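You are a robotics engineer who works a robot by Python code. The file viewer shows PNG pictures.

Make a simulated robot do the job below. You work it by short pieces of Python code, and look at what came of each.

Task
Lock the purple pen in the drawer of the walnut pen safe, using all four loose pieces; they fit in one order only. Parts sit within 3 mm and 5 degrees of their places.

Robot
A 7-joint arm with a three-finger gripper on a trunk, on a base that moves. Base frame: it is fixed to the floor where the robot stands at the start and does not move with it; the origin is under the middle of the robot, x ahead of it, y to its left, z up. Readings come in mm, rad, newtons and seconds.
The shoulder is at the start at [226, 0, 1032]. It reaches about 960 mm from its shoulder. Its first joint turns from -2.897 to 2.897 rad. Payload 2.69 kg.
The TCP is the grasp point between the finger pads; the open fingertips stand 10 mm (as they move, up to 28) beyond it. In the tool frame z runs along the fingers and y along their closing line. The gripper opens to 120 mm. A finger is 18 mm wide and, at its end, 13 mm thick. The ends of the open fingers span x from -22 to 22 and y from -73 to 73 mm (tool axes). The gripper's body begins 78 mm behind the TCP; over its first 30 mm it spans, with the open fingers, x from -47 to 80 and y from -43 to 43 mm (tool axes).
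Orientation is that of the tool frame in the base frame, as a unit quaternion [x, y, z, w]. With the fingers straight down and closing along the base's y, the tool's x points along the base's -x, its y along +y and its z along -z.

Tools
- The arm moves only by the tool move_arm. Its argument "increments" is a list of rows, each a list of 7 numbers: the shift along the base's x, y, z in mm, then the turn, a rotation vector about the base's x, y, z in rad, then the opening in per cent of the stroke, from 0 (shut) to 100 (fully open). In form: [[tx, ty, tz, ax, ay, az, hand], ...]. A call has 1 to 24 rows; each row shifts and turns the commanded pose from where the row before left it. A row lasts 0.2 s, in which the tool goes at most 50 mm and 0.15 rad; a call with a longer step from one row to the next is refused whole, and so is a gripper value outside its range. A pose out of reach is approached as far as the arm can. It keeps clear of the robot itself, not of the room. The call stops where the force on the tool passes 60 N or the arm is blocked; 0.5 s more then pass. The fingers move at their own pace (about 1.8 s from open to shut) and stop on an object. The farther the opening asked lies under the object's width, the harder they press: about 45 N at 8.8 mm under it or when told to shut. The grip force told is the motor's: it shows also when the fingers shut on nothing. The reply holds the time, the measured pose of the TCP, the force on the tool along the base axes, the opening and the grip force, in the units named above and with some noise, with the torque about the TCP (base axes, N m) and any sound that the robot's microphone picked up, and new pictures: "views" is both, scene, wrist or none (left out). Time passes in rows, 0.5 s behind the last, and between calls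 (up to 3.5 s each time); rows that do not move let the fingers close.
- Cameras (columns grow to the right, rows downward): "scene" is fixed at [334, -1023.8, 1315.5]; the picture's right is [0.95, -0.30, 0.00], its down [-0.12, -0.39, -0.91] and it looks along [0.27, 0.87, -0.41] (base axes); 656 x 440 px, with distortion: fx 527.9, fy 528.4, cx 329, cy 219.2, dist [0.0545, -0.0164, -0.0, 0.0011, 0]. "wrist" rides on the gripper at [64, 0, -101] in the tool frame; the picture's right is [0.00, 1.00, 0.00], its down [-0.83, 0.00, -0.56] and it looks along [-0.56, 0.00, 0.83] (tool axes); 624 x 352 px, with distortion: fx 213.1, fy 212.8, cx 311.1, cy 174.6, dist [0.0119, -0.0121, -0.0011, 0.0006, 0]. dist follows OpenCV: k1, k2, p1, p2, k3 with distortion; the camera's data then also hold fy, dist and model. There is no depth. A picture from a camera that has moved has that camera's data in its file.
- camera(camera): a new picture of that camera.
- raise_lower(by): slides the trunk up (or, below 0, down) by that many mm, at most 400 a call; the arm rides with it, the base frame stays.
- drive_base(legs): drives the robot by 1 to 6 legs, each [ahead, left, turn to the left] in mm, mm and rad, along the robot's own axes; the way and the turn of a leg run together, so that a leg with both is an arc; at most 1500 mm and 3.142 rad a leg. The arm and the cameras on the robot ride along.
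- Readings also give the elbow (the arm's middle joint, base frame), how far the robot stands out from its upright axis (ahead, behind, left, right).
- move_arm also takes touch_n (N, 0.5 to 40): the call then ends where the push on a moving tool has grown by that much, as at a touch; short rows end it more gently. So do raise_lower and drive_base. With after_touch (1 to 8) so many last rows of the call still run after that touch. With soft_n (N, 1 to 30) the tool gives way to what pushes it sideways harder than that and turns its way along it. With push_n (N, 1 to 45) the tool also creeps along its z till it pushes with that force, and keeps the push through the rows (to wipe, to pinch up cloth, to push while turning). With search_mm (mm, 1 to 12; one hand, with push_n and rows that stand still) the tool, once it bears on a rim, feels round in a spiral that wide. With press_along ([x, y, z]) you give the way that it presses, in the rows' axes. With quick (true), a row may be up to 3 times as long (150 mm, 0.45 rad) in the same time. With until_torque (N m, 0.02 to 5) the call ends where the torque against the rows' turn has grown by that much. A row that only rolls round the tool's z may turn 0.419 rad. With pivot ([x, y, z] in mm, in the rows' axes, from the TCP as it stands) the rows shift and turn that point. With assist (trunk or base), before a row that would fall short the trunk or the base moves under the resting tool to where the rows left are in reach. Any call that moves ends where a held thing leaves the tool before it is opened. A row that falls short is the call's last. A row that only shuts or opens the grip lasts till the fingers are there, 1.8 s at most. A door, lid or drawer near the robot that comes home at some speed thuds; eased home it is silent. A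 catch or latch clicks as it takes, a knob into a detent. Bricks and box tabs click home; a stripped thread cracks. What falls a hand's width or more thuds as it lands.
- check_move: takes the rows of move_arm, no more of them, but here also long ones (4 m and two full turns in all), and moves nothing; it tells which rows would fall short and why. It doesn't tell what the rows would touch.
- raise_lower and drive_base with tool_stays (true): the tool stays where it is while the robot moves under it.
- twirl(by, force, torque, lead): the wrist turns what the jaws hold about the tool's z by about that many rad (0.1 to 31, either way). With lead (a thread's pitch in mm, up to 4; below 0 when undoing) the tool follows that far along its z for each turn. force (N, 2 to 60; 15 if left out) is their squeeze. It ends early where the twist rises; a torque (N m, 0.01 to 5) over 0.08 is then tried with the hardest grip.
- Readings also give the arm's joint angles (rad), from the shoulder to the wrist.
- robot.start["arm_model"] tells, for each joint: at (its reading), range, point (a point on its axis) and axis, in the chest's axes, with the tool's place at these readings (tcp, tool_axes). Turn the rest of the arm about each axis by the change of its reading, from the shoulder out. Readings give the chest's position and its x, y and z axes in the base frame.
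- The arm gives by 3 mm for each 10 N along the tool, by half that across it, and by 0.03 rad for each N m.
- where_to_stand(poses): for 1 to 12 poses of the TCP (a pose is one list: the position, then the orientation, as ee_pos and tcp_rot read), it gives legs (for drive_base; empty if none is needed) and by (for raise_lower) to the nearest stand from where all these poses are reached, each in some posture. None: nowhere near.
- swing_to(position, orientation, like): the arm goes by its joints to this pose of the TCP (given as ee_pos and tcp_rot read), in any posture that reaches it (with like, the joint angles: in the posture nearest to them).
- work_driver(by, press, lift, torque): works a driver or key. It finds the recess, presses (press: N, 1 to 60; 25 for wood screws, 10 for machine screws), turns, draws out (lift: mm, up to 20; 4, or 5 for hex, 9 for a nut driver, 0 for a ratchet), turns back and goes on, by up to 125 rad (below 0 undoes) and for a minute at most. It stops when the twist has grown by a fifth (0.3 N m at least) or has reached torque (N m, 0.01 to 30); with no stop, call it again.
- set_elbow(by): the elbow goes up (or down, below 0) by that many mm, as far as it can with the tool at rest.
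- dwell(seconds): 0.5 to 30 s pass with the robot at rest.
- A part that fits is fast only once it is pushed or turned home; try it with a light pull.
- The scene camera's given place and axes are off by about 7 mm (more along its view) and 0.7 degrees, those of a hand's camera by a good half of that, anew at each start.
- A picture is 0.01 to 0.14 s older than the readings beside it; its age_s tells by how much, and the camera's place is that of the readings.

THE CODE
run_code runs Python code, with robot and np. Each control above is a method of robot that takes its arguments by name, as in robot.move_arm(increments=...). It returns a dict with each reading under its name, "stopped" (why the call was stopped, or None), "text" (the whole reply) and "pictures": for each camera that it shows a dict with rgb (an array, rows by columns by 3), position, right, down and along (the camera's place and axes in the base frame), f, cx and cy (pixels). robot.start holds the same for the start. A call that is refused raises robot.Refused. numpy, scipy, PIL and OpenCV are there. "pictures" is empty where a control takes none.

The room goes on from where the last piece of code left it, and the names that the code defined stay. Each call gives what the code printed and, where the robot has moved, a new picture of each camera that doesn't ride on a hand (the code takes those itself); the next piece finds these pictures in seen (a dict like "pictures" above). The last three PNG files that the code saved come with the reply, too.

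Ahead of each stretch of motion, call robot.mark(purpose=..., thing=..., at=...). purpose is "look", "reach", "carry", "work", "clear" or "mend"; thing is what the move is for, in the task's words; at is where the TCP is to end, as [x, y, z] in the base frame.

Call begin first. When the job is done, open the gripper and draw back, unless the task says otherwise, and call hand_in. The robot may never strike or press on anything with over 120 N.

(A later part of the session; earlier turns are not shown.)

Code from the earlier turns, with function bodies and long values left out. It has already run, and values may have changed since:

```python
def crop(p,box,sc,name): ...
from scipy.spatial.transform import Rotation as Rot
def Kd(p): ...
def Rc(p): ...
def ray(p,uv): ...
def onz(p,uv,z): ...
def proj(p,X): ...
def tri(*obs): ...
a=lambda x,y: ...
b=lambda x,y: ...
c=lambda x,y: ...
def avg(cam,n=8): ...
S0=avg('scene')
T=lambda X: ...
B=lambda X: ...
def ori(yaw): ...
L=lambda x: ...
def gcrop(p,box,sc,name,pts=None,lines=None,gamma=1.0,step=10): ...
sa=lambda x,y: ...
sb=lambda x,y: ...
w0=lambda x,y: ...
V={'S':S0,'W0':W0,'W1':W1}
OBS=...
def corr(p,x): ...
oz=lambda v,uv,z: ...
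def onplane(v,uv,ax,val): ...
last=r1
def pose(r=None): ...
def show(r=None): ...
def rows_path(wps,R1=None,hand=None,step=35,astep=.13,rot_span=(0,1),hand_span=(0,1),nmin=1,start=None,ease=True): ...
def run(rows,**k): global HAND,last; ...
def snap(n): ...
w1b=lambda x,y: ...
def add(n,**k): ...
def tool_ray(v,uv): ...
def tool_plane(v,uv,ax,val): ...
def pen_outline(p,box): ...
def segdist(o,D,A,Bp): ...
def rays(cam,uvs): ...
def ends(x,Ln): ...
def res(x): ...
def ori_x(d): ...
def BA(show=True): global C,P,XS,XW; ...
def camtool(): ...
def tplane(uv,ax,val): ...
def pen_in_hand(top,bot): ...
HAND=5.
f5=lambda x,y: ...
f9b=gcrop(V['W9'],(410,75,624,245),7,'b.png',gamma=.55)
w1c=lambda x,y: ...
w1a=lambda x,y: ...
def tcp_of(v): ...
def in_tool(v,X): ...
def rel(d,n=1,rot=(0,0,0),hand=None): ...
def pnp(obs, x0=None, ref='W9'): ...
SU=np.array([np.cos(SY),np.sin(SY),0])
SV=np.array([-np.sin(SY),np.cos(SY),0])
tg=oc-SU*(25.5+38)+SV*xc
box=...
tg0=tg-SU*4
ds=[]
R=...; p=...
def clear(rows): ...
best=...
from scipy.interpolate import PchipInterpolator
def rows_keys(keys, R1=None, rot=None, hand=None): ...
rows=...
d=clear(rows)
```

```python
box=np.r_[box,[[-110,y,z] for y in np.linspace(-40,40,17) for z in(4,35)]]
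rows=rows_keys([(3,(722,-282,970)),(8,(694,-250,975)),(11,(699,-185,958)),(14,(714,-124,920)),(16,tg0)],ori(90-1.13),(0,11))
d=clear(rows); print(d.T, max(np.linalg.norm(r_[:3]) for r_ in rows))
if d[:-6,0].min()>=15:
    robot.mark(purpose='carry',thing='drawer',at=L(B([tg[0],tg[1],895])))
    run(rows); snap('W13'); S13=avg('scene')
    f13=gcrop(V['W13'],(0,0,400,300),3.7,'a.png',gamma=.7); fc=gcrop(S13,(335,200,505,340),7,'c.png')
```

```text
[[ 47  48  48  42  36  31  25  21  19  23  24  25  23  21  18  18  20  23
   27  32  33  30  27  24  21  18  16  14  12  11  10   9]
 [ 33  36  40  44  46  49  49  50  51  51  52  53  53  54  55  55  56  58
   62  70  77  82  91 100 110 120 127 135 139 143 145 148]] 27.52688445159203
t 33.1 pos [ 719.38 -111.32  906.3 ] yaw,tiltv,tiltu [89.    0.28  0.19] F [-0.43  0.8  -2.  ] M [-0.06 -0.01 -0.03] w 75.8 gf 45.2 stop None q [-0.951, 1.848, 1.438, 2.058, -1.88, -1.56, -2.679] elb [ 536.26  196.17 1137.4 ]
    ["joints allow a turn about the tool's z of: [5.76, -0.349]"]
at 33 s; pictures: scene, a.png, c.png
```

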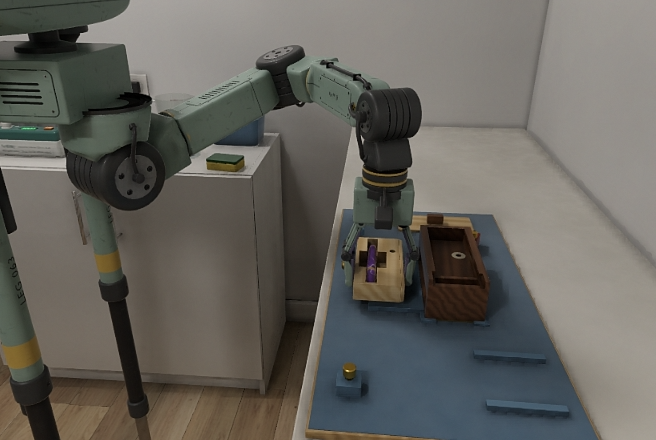

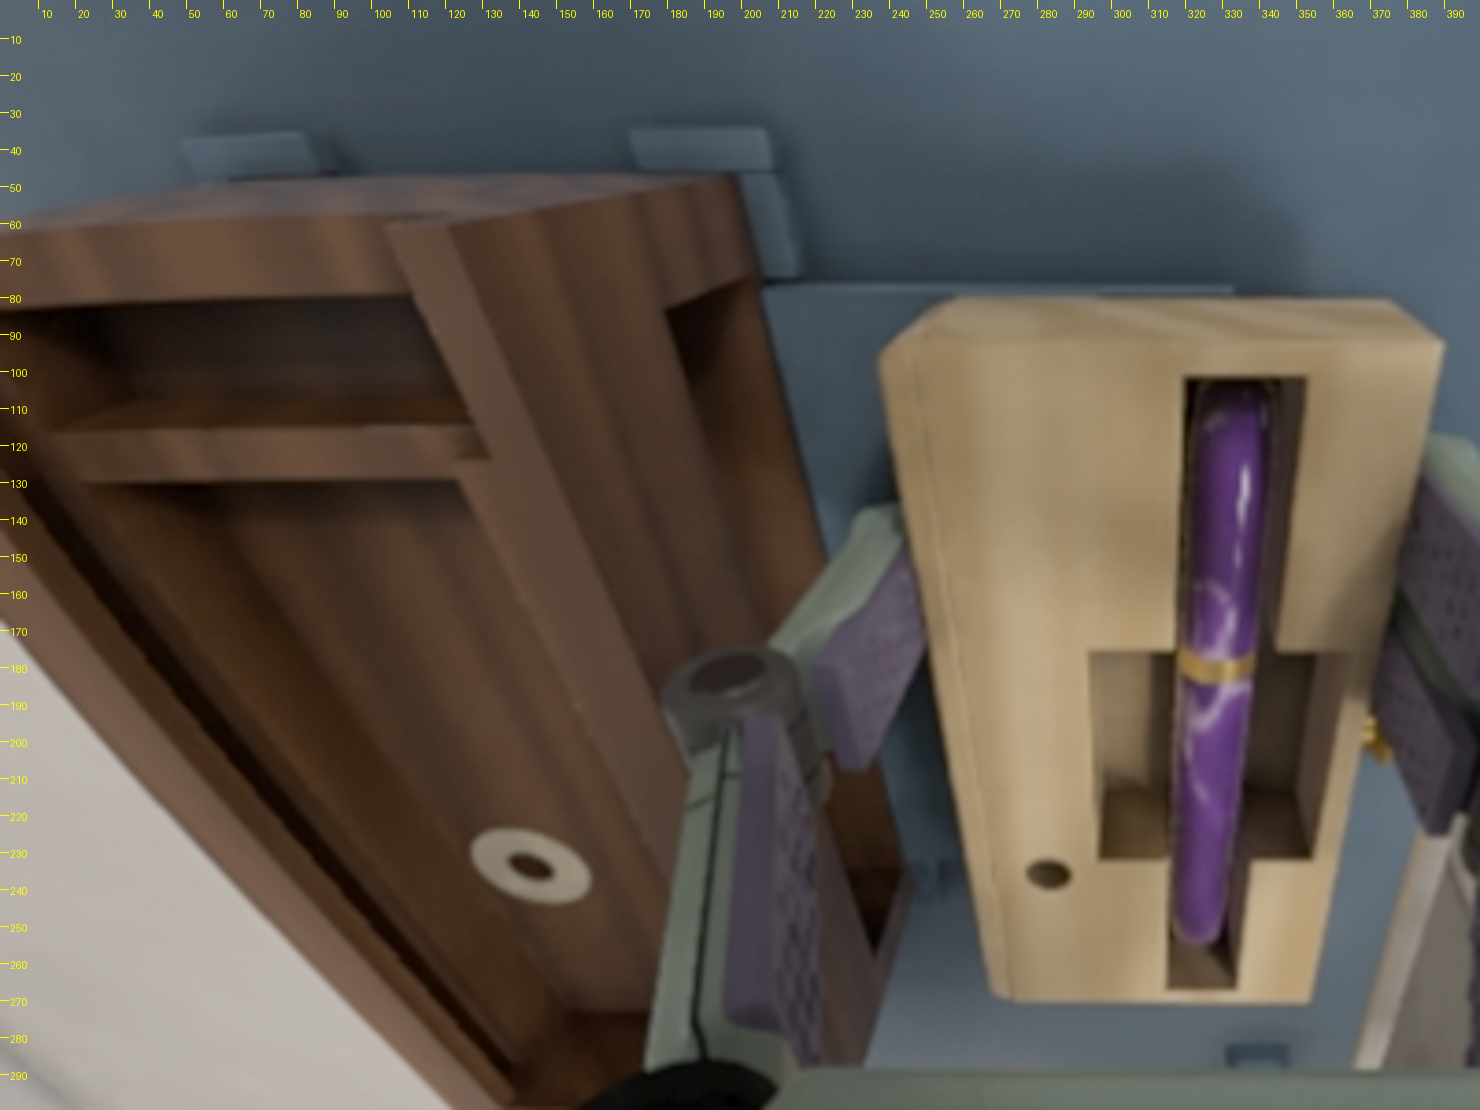

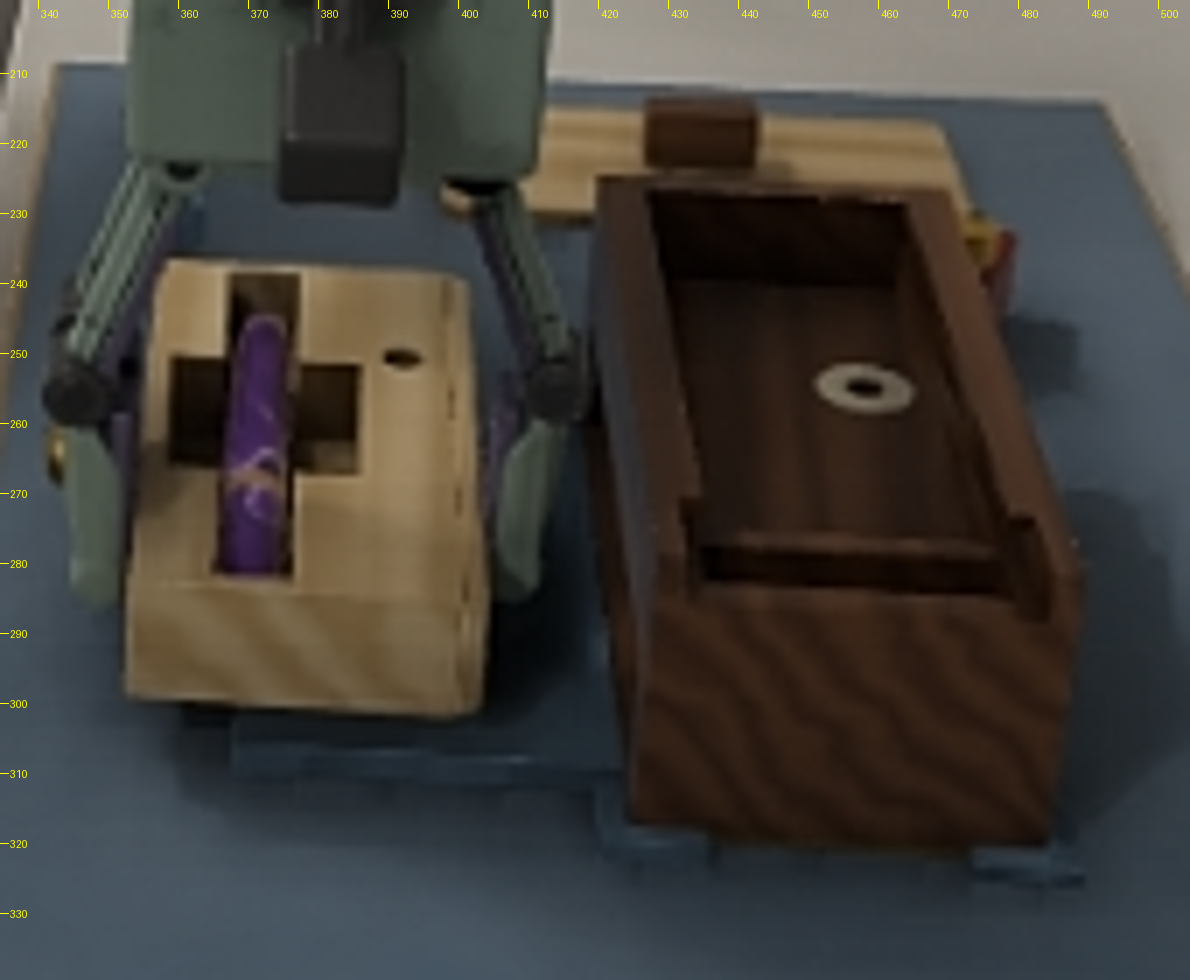

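```python
add('washer',W13=f13(531,866));add('safeNL',W13=f13(447,224));add('openTR',W13=f13(665,311));add('openTL',W13=f13(876,958));add('lipL1',W13=f13(493,459));add('lipL2',W13=f13(452,459));add('plat2',W13=f13(1235,285))
OBS['wallL']={'W13':f13(385,226),'W9':f9b(752,434)}
add('ks2',W13=f13(45,432))
BA(show=['openTL','openTR','safeTL','safeNL','safeTR','safeNR','washer','plat1','plat2','wallL','wallR','lipL1','lipL2','lipR1','lipR2','ks2','ks3','inTL','inTR','pintop'])
CT=camtool(); print(CT['position'], tcp_of('W13'))
o13=[('dr1',f13(1446,344)),('dr2',f13(1310,1003)),('slot1',f13(1310,376)),('slot4',f13(1183,376)),('slot2',f13(1237,991)),('slot3',f13(1166,991)),('w4',f13(1087,650)),('w1',f13(1351,651)),('w2',f13(1314,860)),('w3',f13(1099,860)),('drhole',f13(1049,874)),('nose1',f13(877,360))]
pD,RDr=pnp(o13); DT={n:(P[n]-pD)@RDr for n,_ in o13}
for n in ('dr1','dr2','drhole','slot1','slot2','slot3','slot4'): print(n,DT[n])
for n in('openTR','openTL','washer','safeNL','safeTL','plat1','plat2'): print(n,in_tool('W13',P[n]))
zf=in_tool('W13',P['plat2'])[2]
print([tplane(f13(*q),2,zf) for q in[(758,277),(905,868)]])
fa=gcrop(V['W13'],(150,30,290,130),9,'a.png',gamma=.5); fb=gcrop(V['W13'],(200,200,300,290),10,'b.png',gamma=.5)
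```

```text
scene [-1.97  1.96  5.45] [-0.43  0.49 -0.12] wrist [-0.72  0.55 -2.56] [-0.34  0.22  0.08]
washer [847.51 -50.38 900.23] {'S': 0.2, 'W0': 0.2, 'W1': 0.3, 'W5': 0.3, 'W7': 0.3, 'W8': 0.3, 'W9': 0.3, 'W13': 0.3}
plat1 [705.93  -5.39 860.71] {'S': 0.4, 'W0': 0.4, 'W1': 0.3, 'W2': 0.3, 'W3': 0.1}
plat2 [ 703.89 -151.62  861.29] {'S': 0.3, 'W1': 0.3, 'W13': 0.2}
safeTL [789.83  10.48 923.63] {'S': 0.5, 'W0': 0.2, 'W1': 0.5, 'W5': 0.3, 'W7': 0.2, 'W8': 0.3}
safeTR [873.42   9.35 923.9 ] {'S': 0.3, 'W0': 0.4, 'W1': 0.6, 'W2': 0.2, 'W4': 0.4, 'W5': 0.2, 'W7': 0.1, 'W8': 0.4}
safeNL [ 786.38 -169.17  923.81] {'S': 0.2, 'W1': 0.3, 'W9': 0.4, 'W13': 0.1}
pintop [ 680.98 -316.88  885.97] {'S': 0.0, 'W1': 0.1, 'W8': 0.1}
openTL [789.24  -3.53 891.28] {'W7': 0.2, 'W5': 0.1, 'W8': 0.3, 'W1': 0.4, 'W13': 0.5}
inTR [862.18   1.02 924.04] {'W7': 0.3, 'W5': 0.2, 'S': 0.4, 'W8': 0.4}
inTL [801.14   2.19 924.07] {'W7': 1.0, 'W5': 0.2, 'S': 0.3, 'W8': 0.3}
safeNR [ 869.52 -171.02  924.4 ] {'W9': 0.1, 'S': 0.1}
openTR [ 786.65 -154.63  891.33] {'W9': 0.2, 'W1': 0.6, 'W13': 0.2}
lipL1 [ 792.96 -145.82  924.06] {'W9': 0.1, 'S': 0.2, 'W1': 0.5, 'W13': 0.1}
lipL2 [ 797.69 -145.87  924.07] {'W9': 0.3, 'S': 0.1, 'W1': 0.8, 'W13': 0.3}
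lipR1 [ 864.56 -147.09  923.96] {'W9': 0.1, 'S': 0.2}
lipR2 [ 859.03 -147.71  924.48] {'W9': 0.1, 'S': 0.3}
wallR [ 864.27 -170.71  923.95] {'W9': 0.2, 'S': 0.4}
ks3 [ 859.24 -161.83  912.82] {'W9': 0.1, 'S': 0.2}
ks2 [ 859.33 -147.22  913.29] {'W9': 0.3, 'S': 0.4, 'W13': 0.3}
wallL [ 792.7  -169.14  923.68] {'W13': 0.1, 'W9': 0.1}
W0 vs reported cam [-1.19  0.15  0.52] in tool by move reading [  64.19   -1.72 -105.19]
W1 vs reported cam [-0.17 -0.16  0.43] in tool by move reading [  65.79   -2.48 -104.26]
W2 vs reported cam [ 0.33 -0.26 -0.35] in tool by move reading [  65.25   -2.03 -104.92]
W3 vs reported cam [ 1.16 -0.57 -0.99] in tool by move reading [  65.48   -1.25 -103.98]
W4 vs reported cam [ 0.65 -0.06 -0.05] in tool by move reading [  64.09   -1.46 -104.42]
W5 vs reported cam [-0.81 -0.46 -0.08] in tool by move reading [  64.84   -0.08 -104.73]
W6 vs reported cam [0. 0. 0.] in tool by move reading [  64.79   -1.32 -103.64]
W7 vs reported cam [-0.5   0.86  0.23] in tool by move reading [  65.69   -2.29 -104.68]
W8 vs reported cam [ 0.1  -0.58 -0.74] in tool by move reading [  65.88   -1.62 -103.9 ]
W9 vs reported cam [-0.51  0.6   0.42] in tool by move reading [  66.66   -1.3  -104.94]
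W10 vs reported cam [-0.08 -0.18  1.07] in tool by move reading [  64.79   -1.66 -104.68]
W11 vs reported cam [0. 0. 0.] in tool by move reading [  65.81   -2.58 -104.43]
W12 vs reported cam [0. 0. 0.] in tool by move reading [  65.7    -0.55 -104.15]
W13 vs reported cam [ 1.42  0.57 -0.11] in tool by move reading [  65.69   -0.49 -103.94]
[  65.33   -1.49 -104.42] (array([ 718.39, -111.5 ,  905.92]), array([[-0.02, -1.  , -0.01],
       [-1.  ,  0.02,  0.  ],
       [-0.  ,  0.01, -1.  ]]))
rms 0.38960475553702234
dr1 [40.67 37.47  3.91]
dr2 [-109.96   37.71    4.05]
drhole [-64.37 -21.51   3.96]
slot1 [36.13 20.2   3.82]
slot2 [-105.1    19.73    3.81]
slot3 [-104.95    3.01    3.86]
slot4 [36.16  3.1   4.09]
openTR [ 41.87 -69.18  13.97]
openTL [-109.25  -68.83   14.74]
washer [ -63.59 -127.95    5.21]
safeNL [ 56.25 -68.98 -18.59]
safeTL [-123.43  -68.95  -17.54]
plat1 [-105.63   14.24   45.81]
plat2 [40.6  13.44 44.52]
[array([ 41.5 , -68.77,  44.52]), array([-110.38,  -69.41,   44.52])]
at 33 s; pictures: a.png, b.png
```

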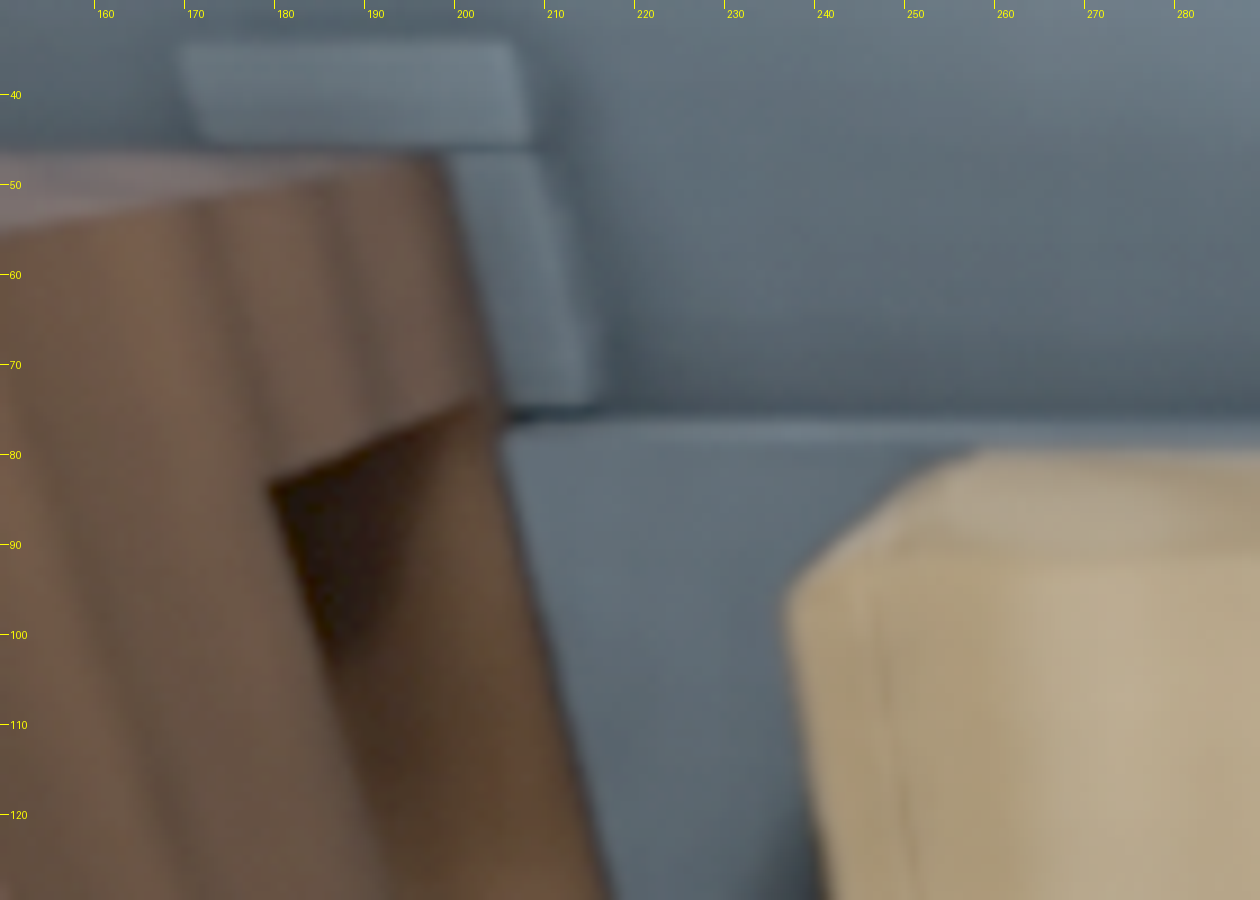

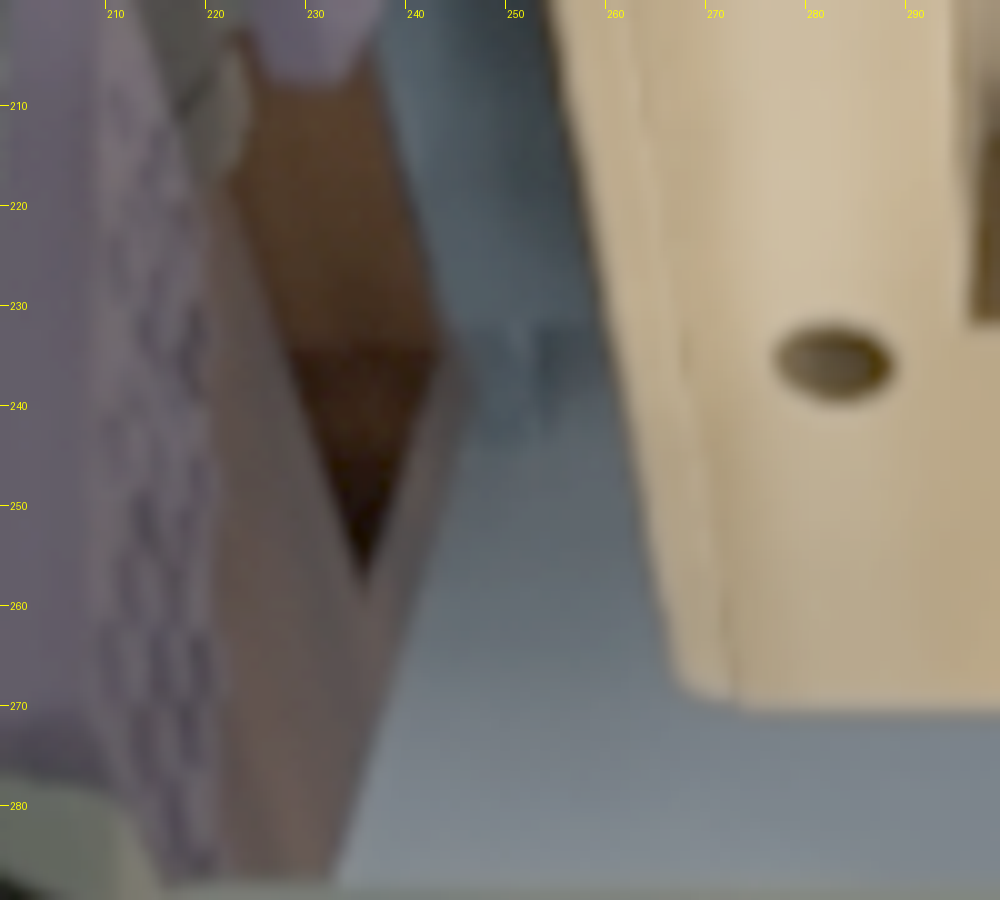

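```python
robot.mark(purpose='carry',thing='drawer',at=L(B([725,-112,894])))
run(rel([6,-.8,-7],2)+rel([0,0,-7.5],3),touch_n=3)
snap('W14'); f14=gcrop(V['W14'],(0,0,400,300),3.7,'a.png',gamma=.7)
```

```text
t 34.7 pos [ 725.27 -112.28  894.  ] yaw,tiltv,tiltu [88.9   0.28  0.2 ] F [-0.28 -0.11 -1.9 ] M [-0.08  0.    0.  ] w 75.8 gf 44.8 stop stopped in row 5: the force on the tool changed by as much as was asked; the commanded pose now lies on the row's line, as far along as the tool got q [-0.937, 1.833, 1.461, 2.046, -1.855, -1.552, -2.676] elb [ 540.16  197.74 1130.3 ]
    ["joints allow a turn about the tool's z of: [5.585, -0.349]", "stopped in row 5: the force on the tool changed by as much as was asked; the commanded pose now lies on the row's line, as far along as the tool got"]
at 35 s; pictures: scene, a.png
```

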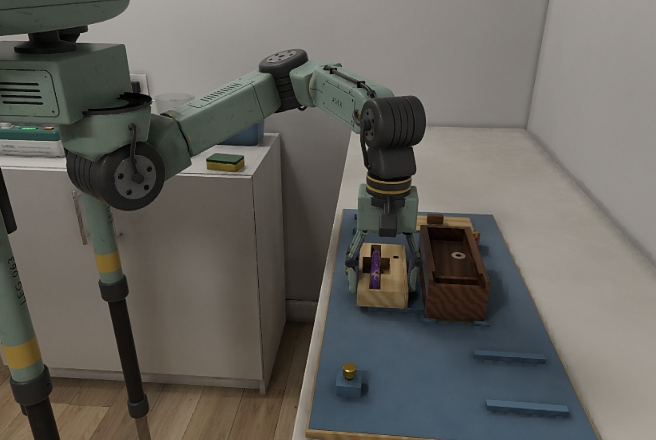

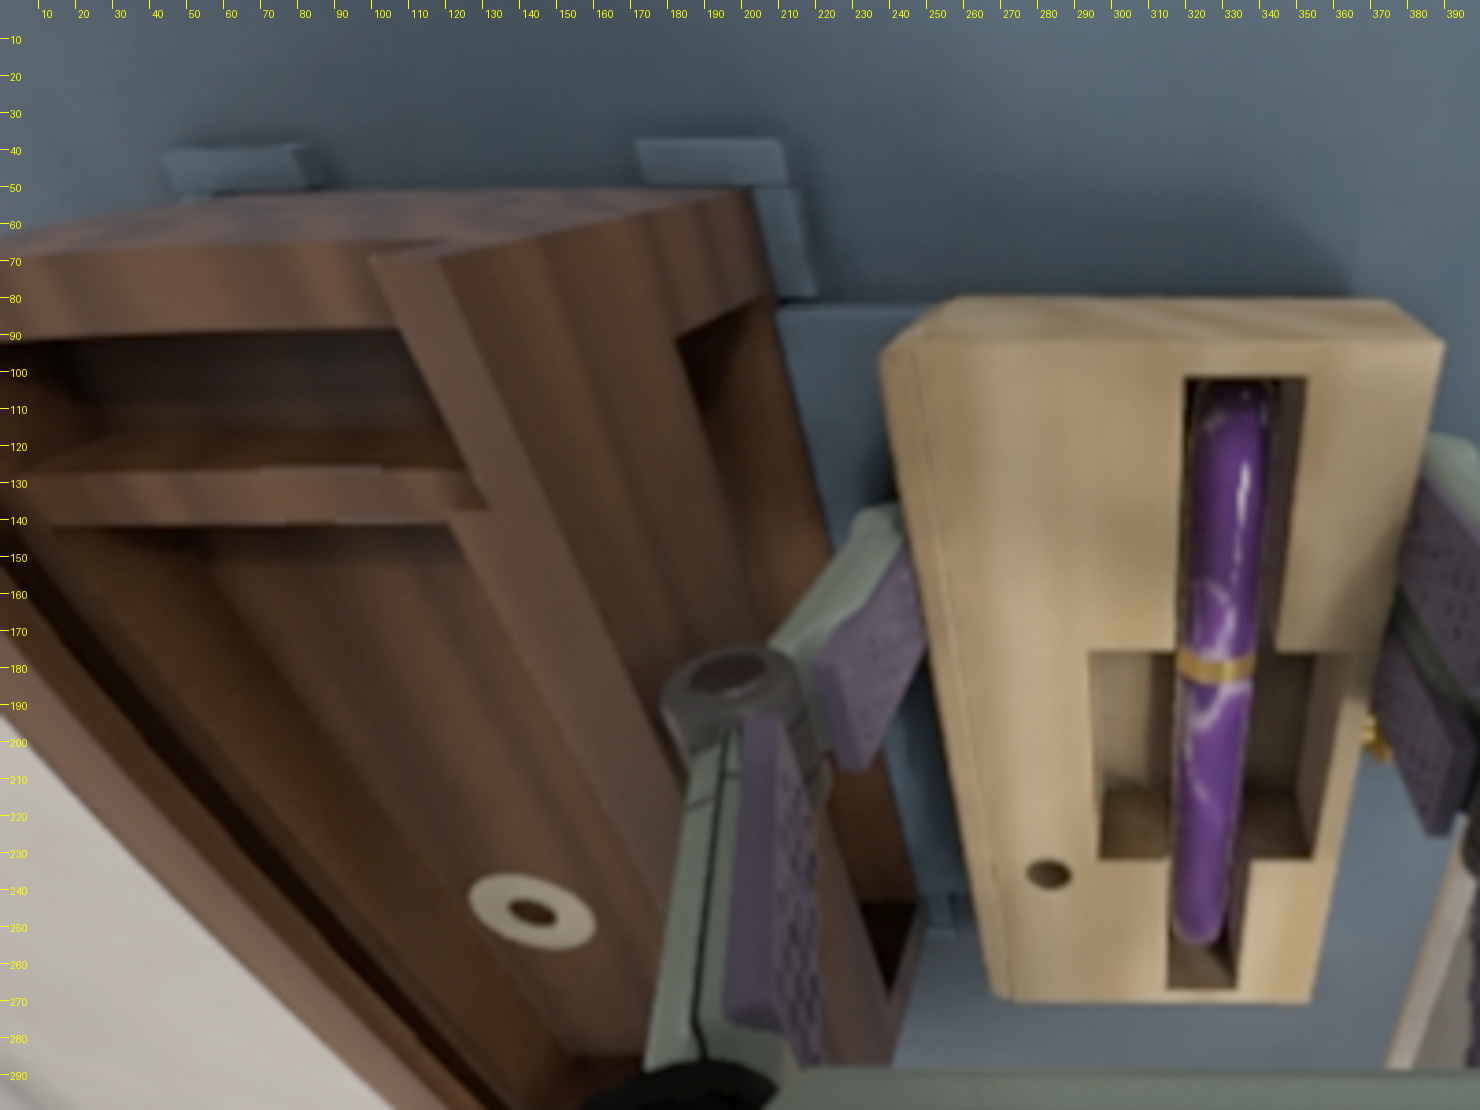

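```python
o14=[('washer',f14(532,912)),('safeNL',f14(438,256)),('openTR',f14(674,340)),('lipL1',f14(490,510)),('lipL2',f14(444,510)),('wallL',f14(367,258))]
for n,uv in o14: add(n,W14=uv)
p,R=pnp(o14,ref='W13'); print(p,[(P[n]-p)@R for n in('openTR','openTL','washer','plat2')])
print([tplane(f14(*q),2,33) for q in[(770,292),(918,902),(958,296)]])
off=((P['openTR']-p)@R)[0]-DT['dr1'][0]; print(off)
if -0.6<off<1.8:
    robot.mark(purpose='clear',thing='drawer',at=L(B([725,-112,922])))
    run(rel([0,0,0],hand=67.5)+rel([-.5,0,30],3,hand=67.5))
    robot.mark(purpose='reach',thing='drawer',at=L(B([632,-76,895])))
    run(rows_path([(690,-98,928),(636,-77,922),(631,-76,895)],ori(90-1.13),hand=22,step=22))
    snap('W15'); S15=avg('scene'); f15=gcrop(V['W15'],(0,0,400,300),3.7,'a.png',gamma=.7); fc=gcrop(S15,(295,200,505,340),6,'c.png')
```

```text
rms 0.14601882737019695
[ 724.52 -112.83  895.76] [array([ 40.68, -62.94,   3.25]), array([-110.43,  -62.75,    4.82]), array([ -64.76, -121.76,   -5.32]), array([39.5 , 19.48, 34.32])]
[array([ 41.14, -62.25,  33.  ]), array([-110.4 ,  -62.99,   33.  ]), array([ 40.74, -32.18,  33.  ])]
0.015429606677209051
t 36.2 pos [ 725.23 -111.65  924.2 ] yaw,tiltv,tiltu [88.9   0.28  0.2 ] F [0.67 0.49 0.6 ] M [-0.02  0.   -0.01] w 80.8 gf 0.1 stop None q [-0.941, 1.861, 1.401, 2.023, -1.906, -1.597, -2.665] elb [ 534.72  194.9  1139.5 ]
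    ["joints allow a turn about the tool's z of: [5.76, -0.349]"]
t 38.1 pos [629.96 -76.59 895.8 ] yaw,tiltv,tiltu [88.9  -0.04  0.25] F [ 0.28 -0.43  0.3 ] M [-0.01 -0.03 -0.01] w 26.9 gf 0.0 stop None q [-1.183, 1.815, 1.347, 2.358, -1.899, -1.553, -2.754] elb [ 468.13  244.68 1125.2 ]
    ["joints allow a turn about the tool's z of: [5.76, -0.349]"]
at 38 s; pictures: scene, a.png, c.png
```

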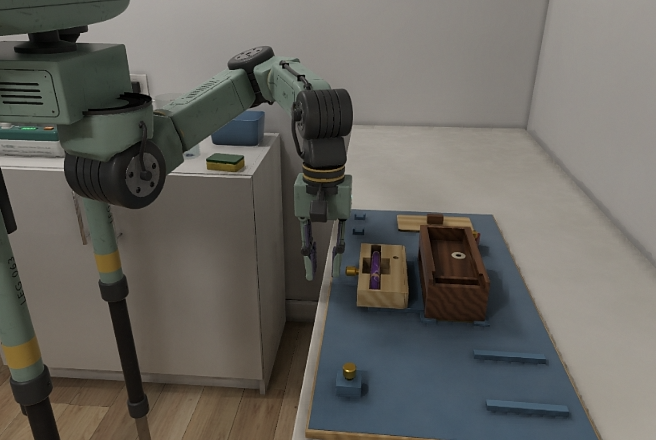

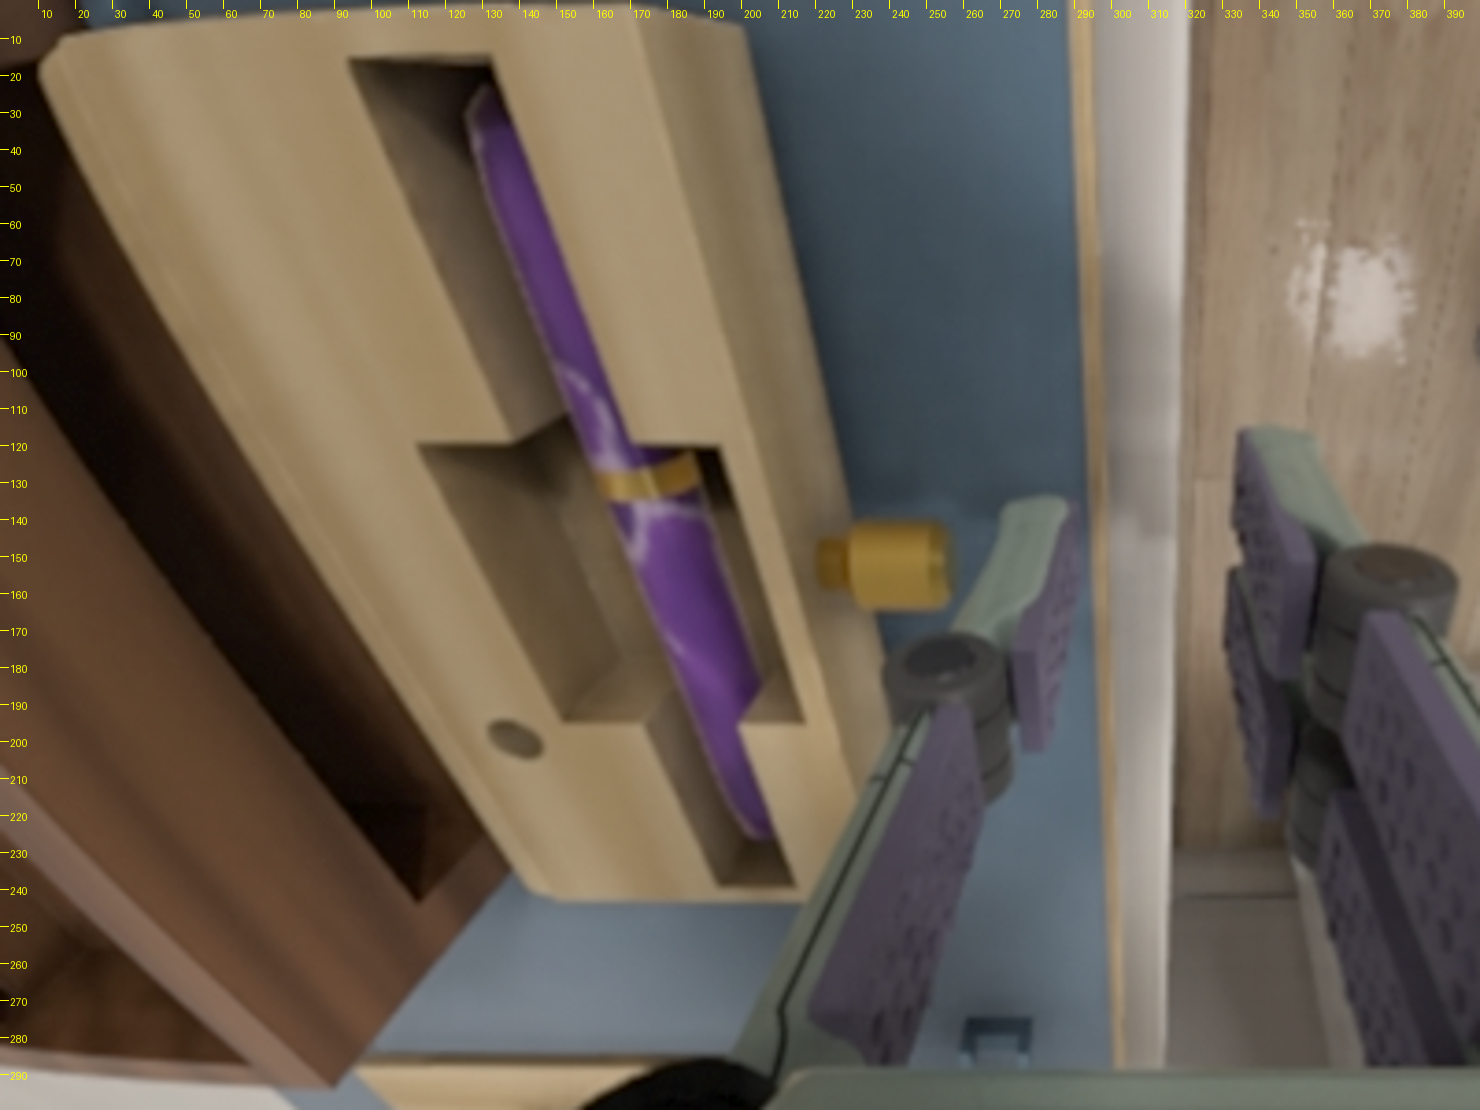

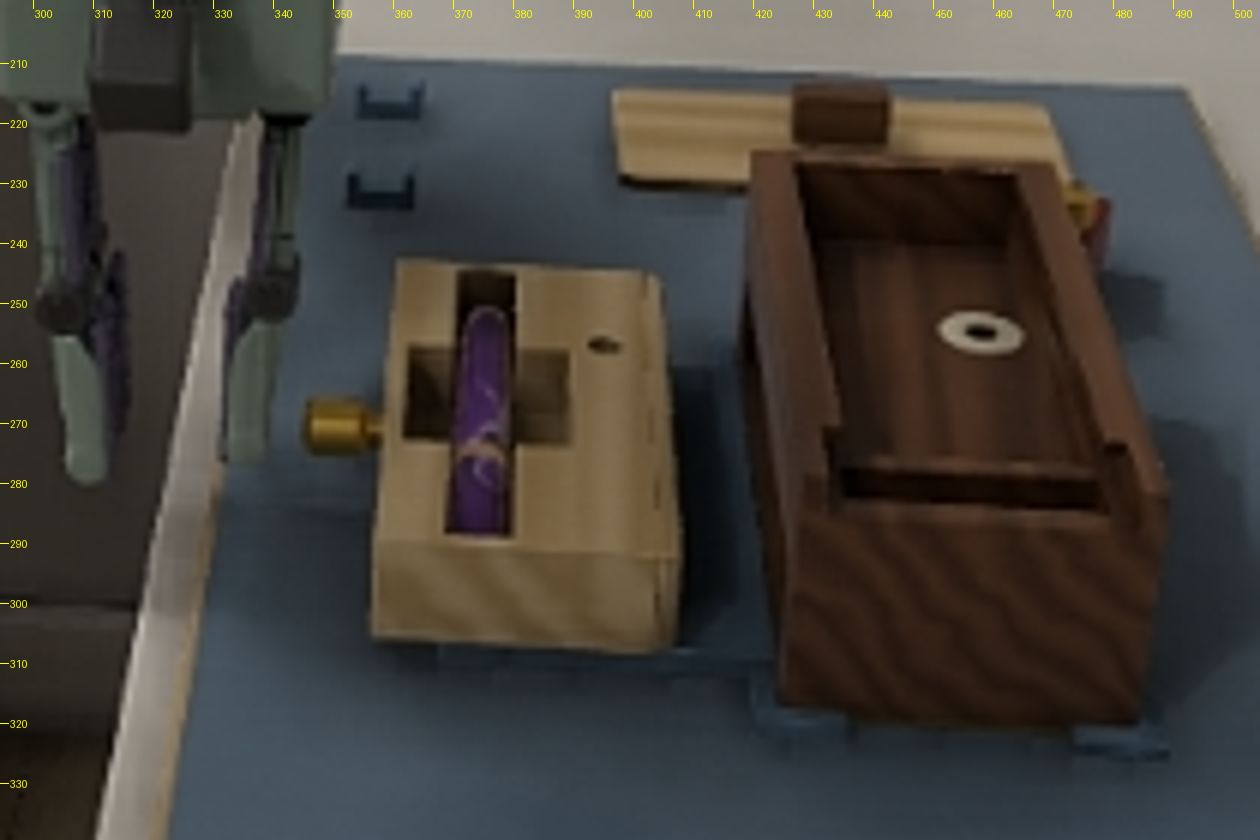

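```python
k=tplane(f15(945,565),2,19.5); print('knob',k)
robot.mark(purpose='work',thing='drawer',at=L(B([740,-78.5,895])))
run(rel(SU*8-SV*float(np.clip(k[0],-2,2)),1)+rel(SU*106,18),touch_n=7)
snap('W16'); S16=avg('scene'); f16=gcrop(V['W16'],(0,0,400,300),3.7,'a.png',gamma=.7); fc=gcrop(S16,(335,200,505,340),7,'c.png',gamma=.7)
```

```text
knob [ -0.93 -37.35  19.5 ]
t 43.0 pos [742.93 -78.3  895.3 ] yaw,tiltv,tiltu [88.9   0.25  0.04] F [-2.36 -0.84 -0.1 ] M [-0.01  0.06 -0.01] w 26.2 gf 0.1 stop None q [-0.991, 1.81, 1.459, 1.993, -1.836, -1.578, -2.571] elb [ 528.97  210.48 1121.4 ]
    ["joints allow a turn about the tool's z of: [5.585, -0.524]"]
at 43 s; pictures: scene, a.png, c.png
```

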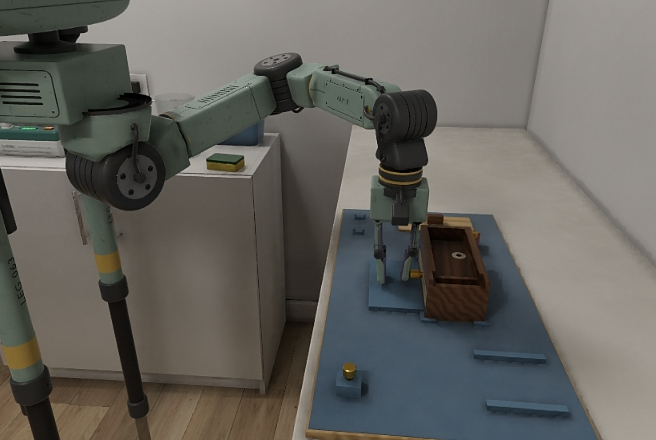

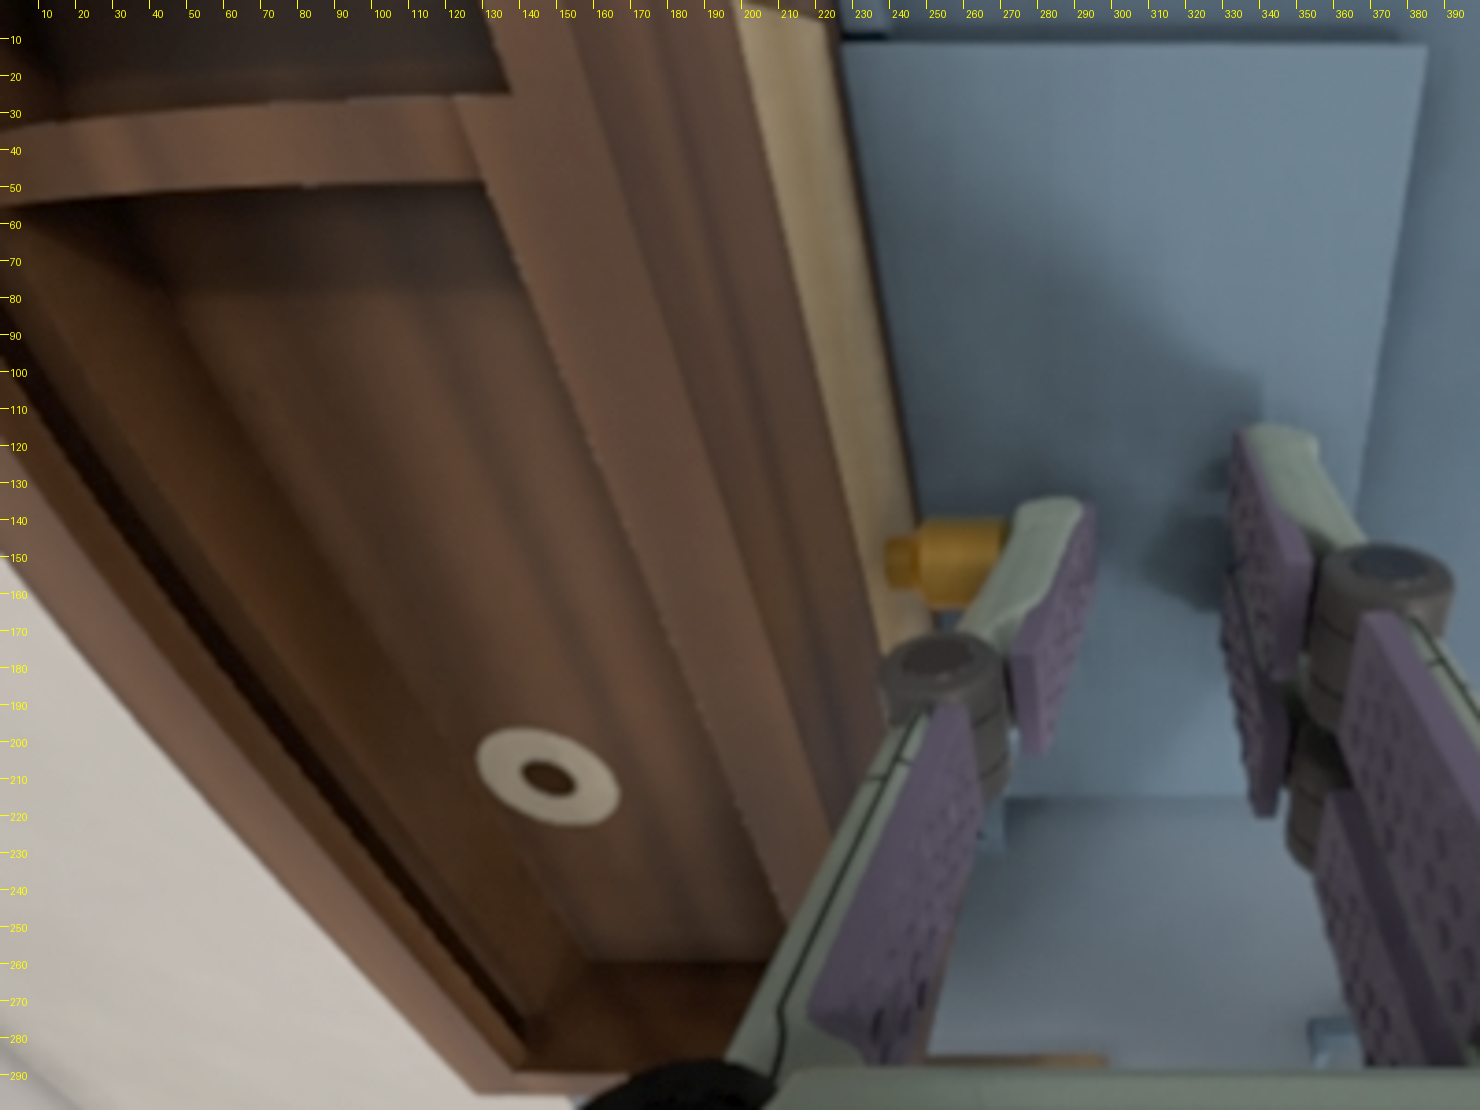

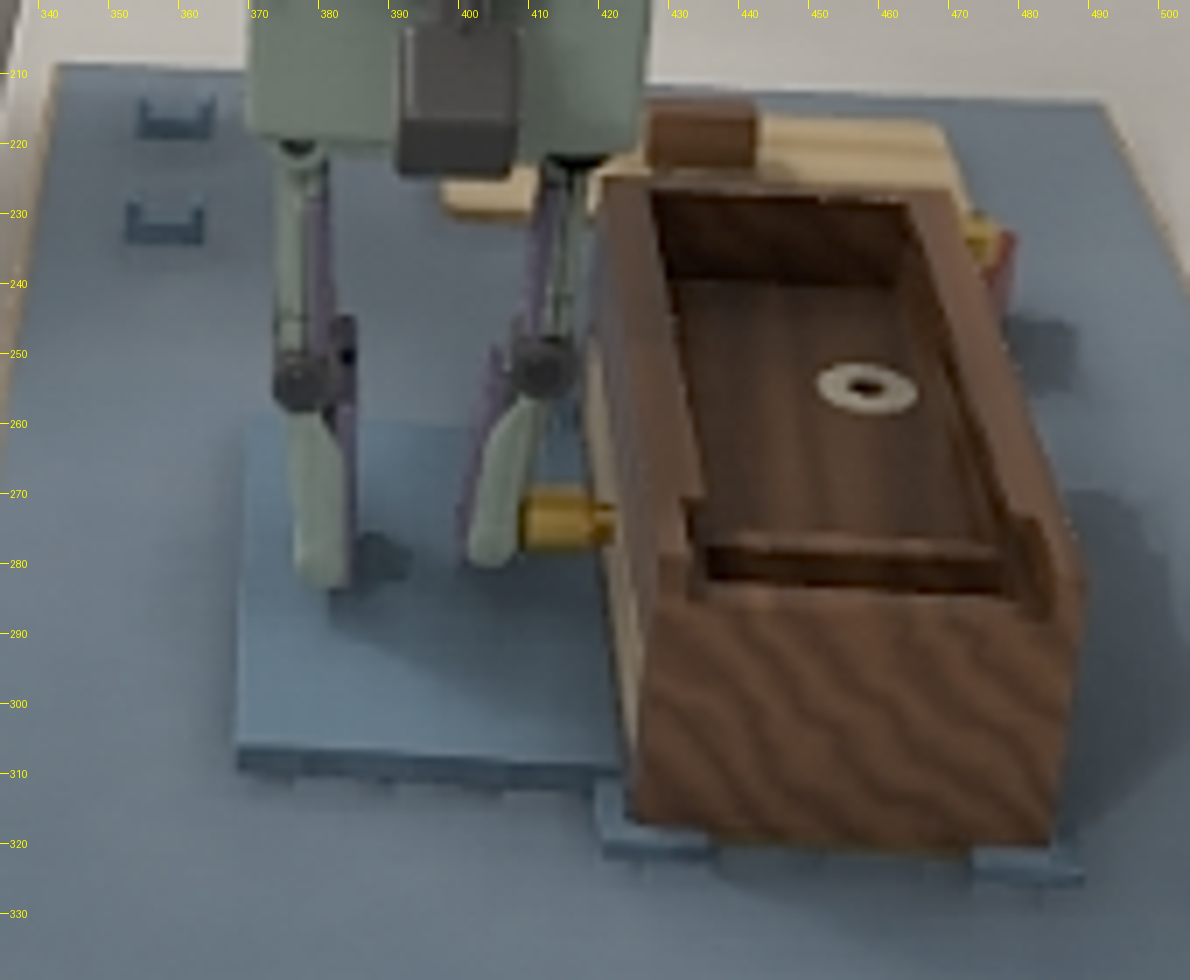

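```python
robot.mark(purpose='reach',thing='brass pin',at=L(B([681,-317,906])))
rows=rows_keys([(2,(728,-86,912)),(6,(703,-190,945)),(10,(683,-300,938)),(12,(681,-317.2,925))],ori(-1.13),(1,12),hand=[(1,25)])
run(rows)
snap('W17'); S17=avg('scene'); f17=gcrop(V['W17'],(250,90,380,220),8,'a.png',gamma=.7); fc=gcrop(S17,(315,320,385,405),12,'c.png',gamma=.7,step=5); fb=gcrop(S0,(325,352,375,405),18,'b.png',gamma=.7,step=5)
```

```text
t 46.1 pos [ 682.73 -316.92  924.9 ] yaw,tiltv,tiltu [-0.96 -0.2  -0.43] F [ 1.06  0.32 -0.1 ] M [-0.01  0.05 -0.03] w 29.4 gf 0.1 stop None q [-0.394, 1.77, 1.374, 1.915, -1.822, -1.679, -1.541] elb [ 642.17   39.22 1112.4 ]
    ["joints allow a turn about the tool's z of: [4.538, -1.571]"]
at 46 s; pictures: scene, a.png, c.png, b.png
```

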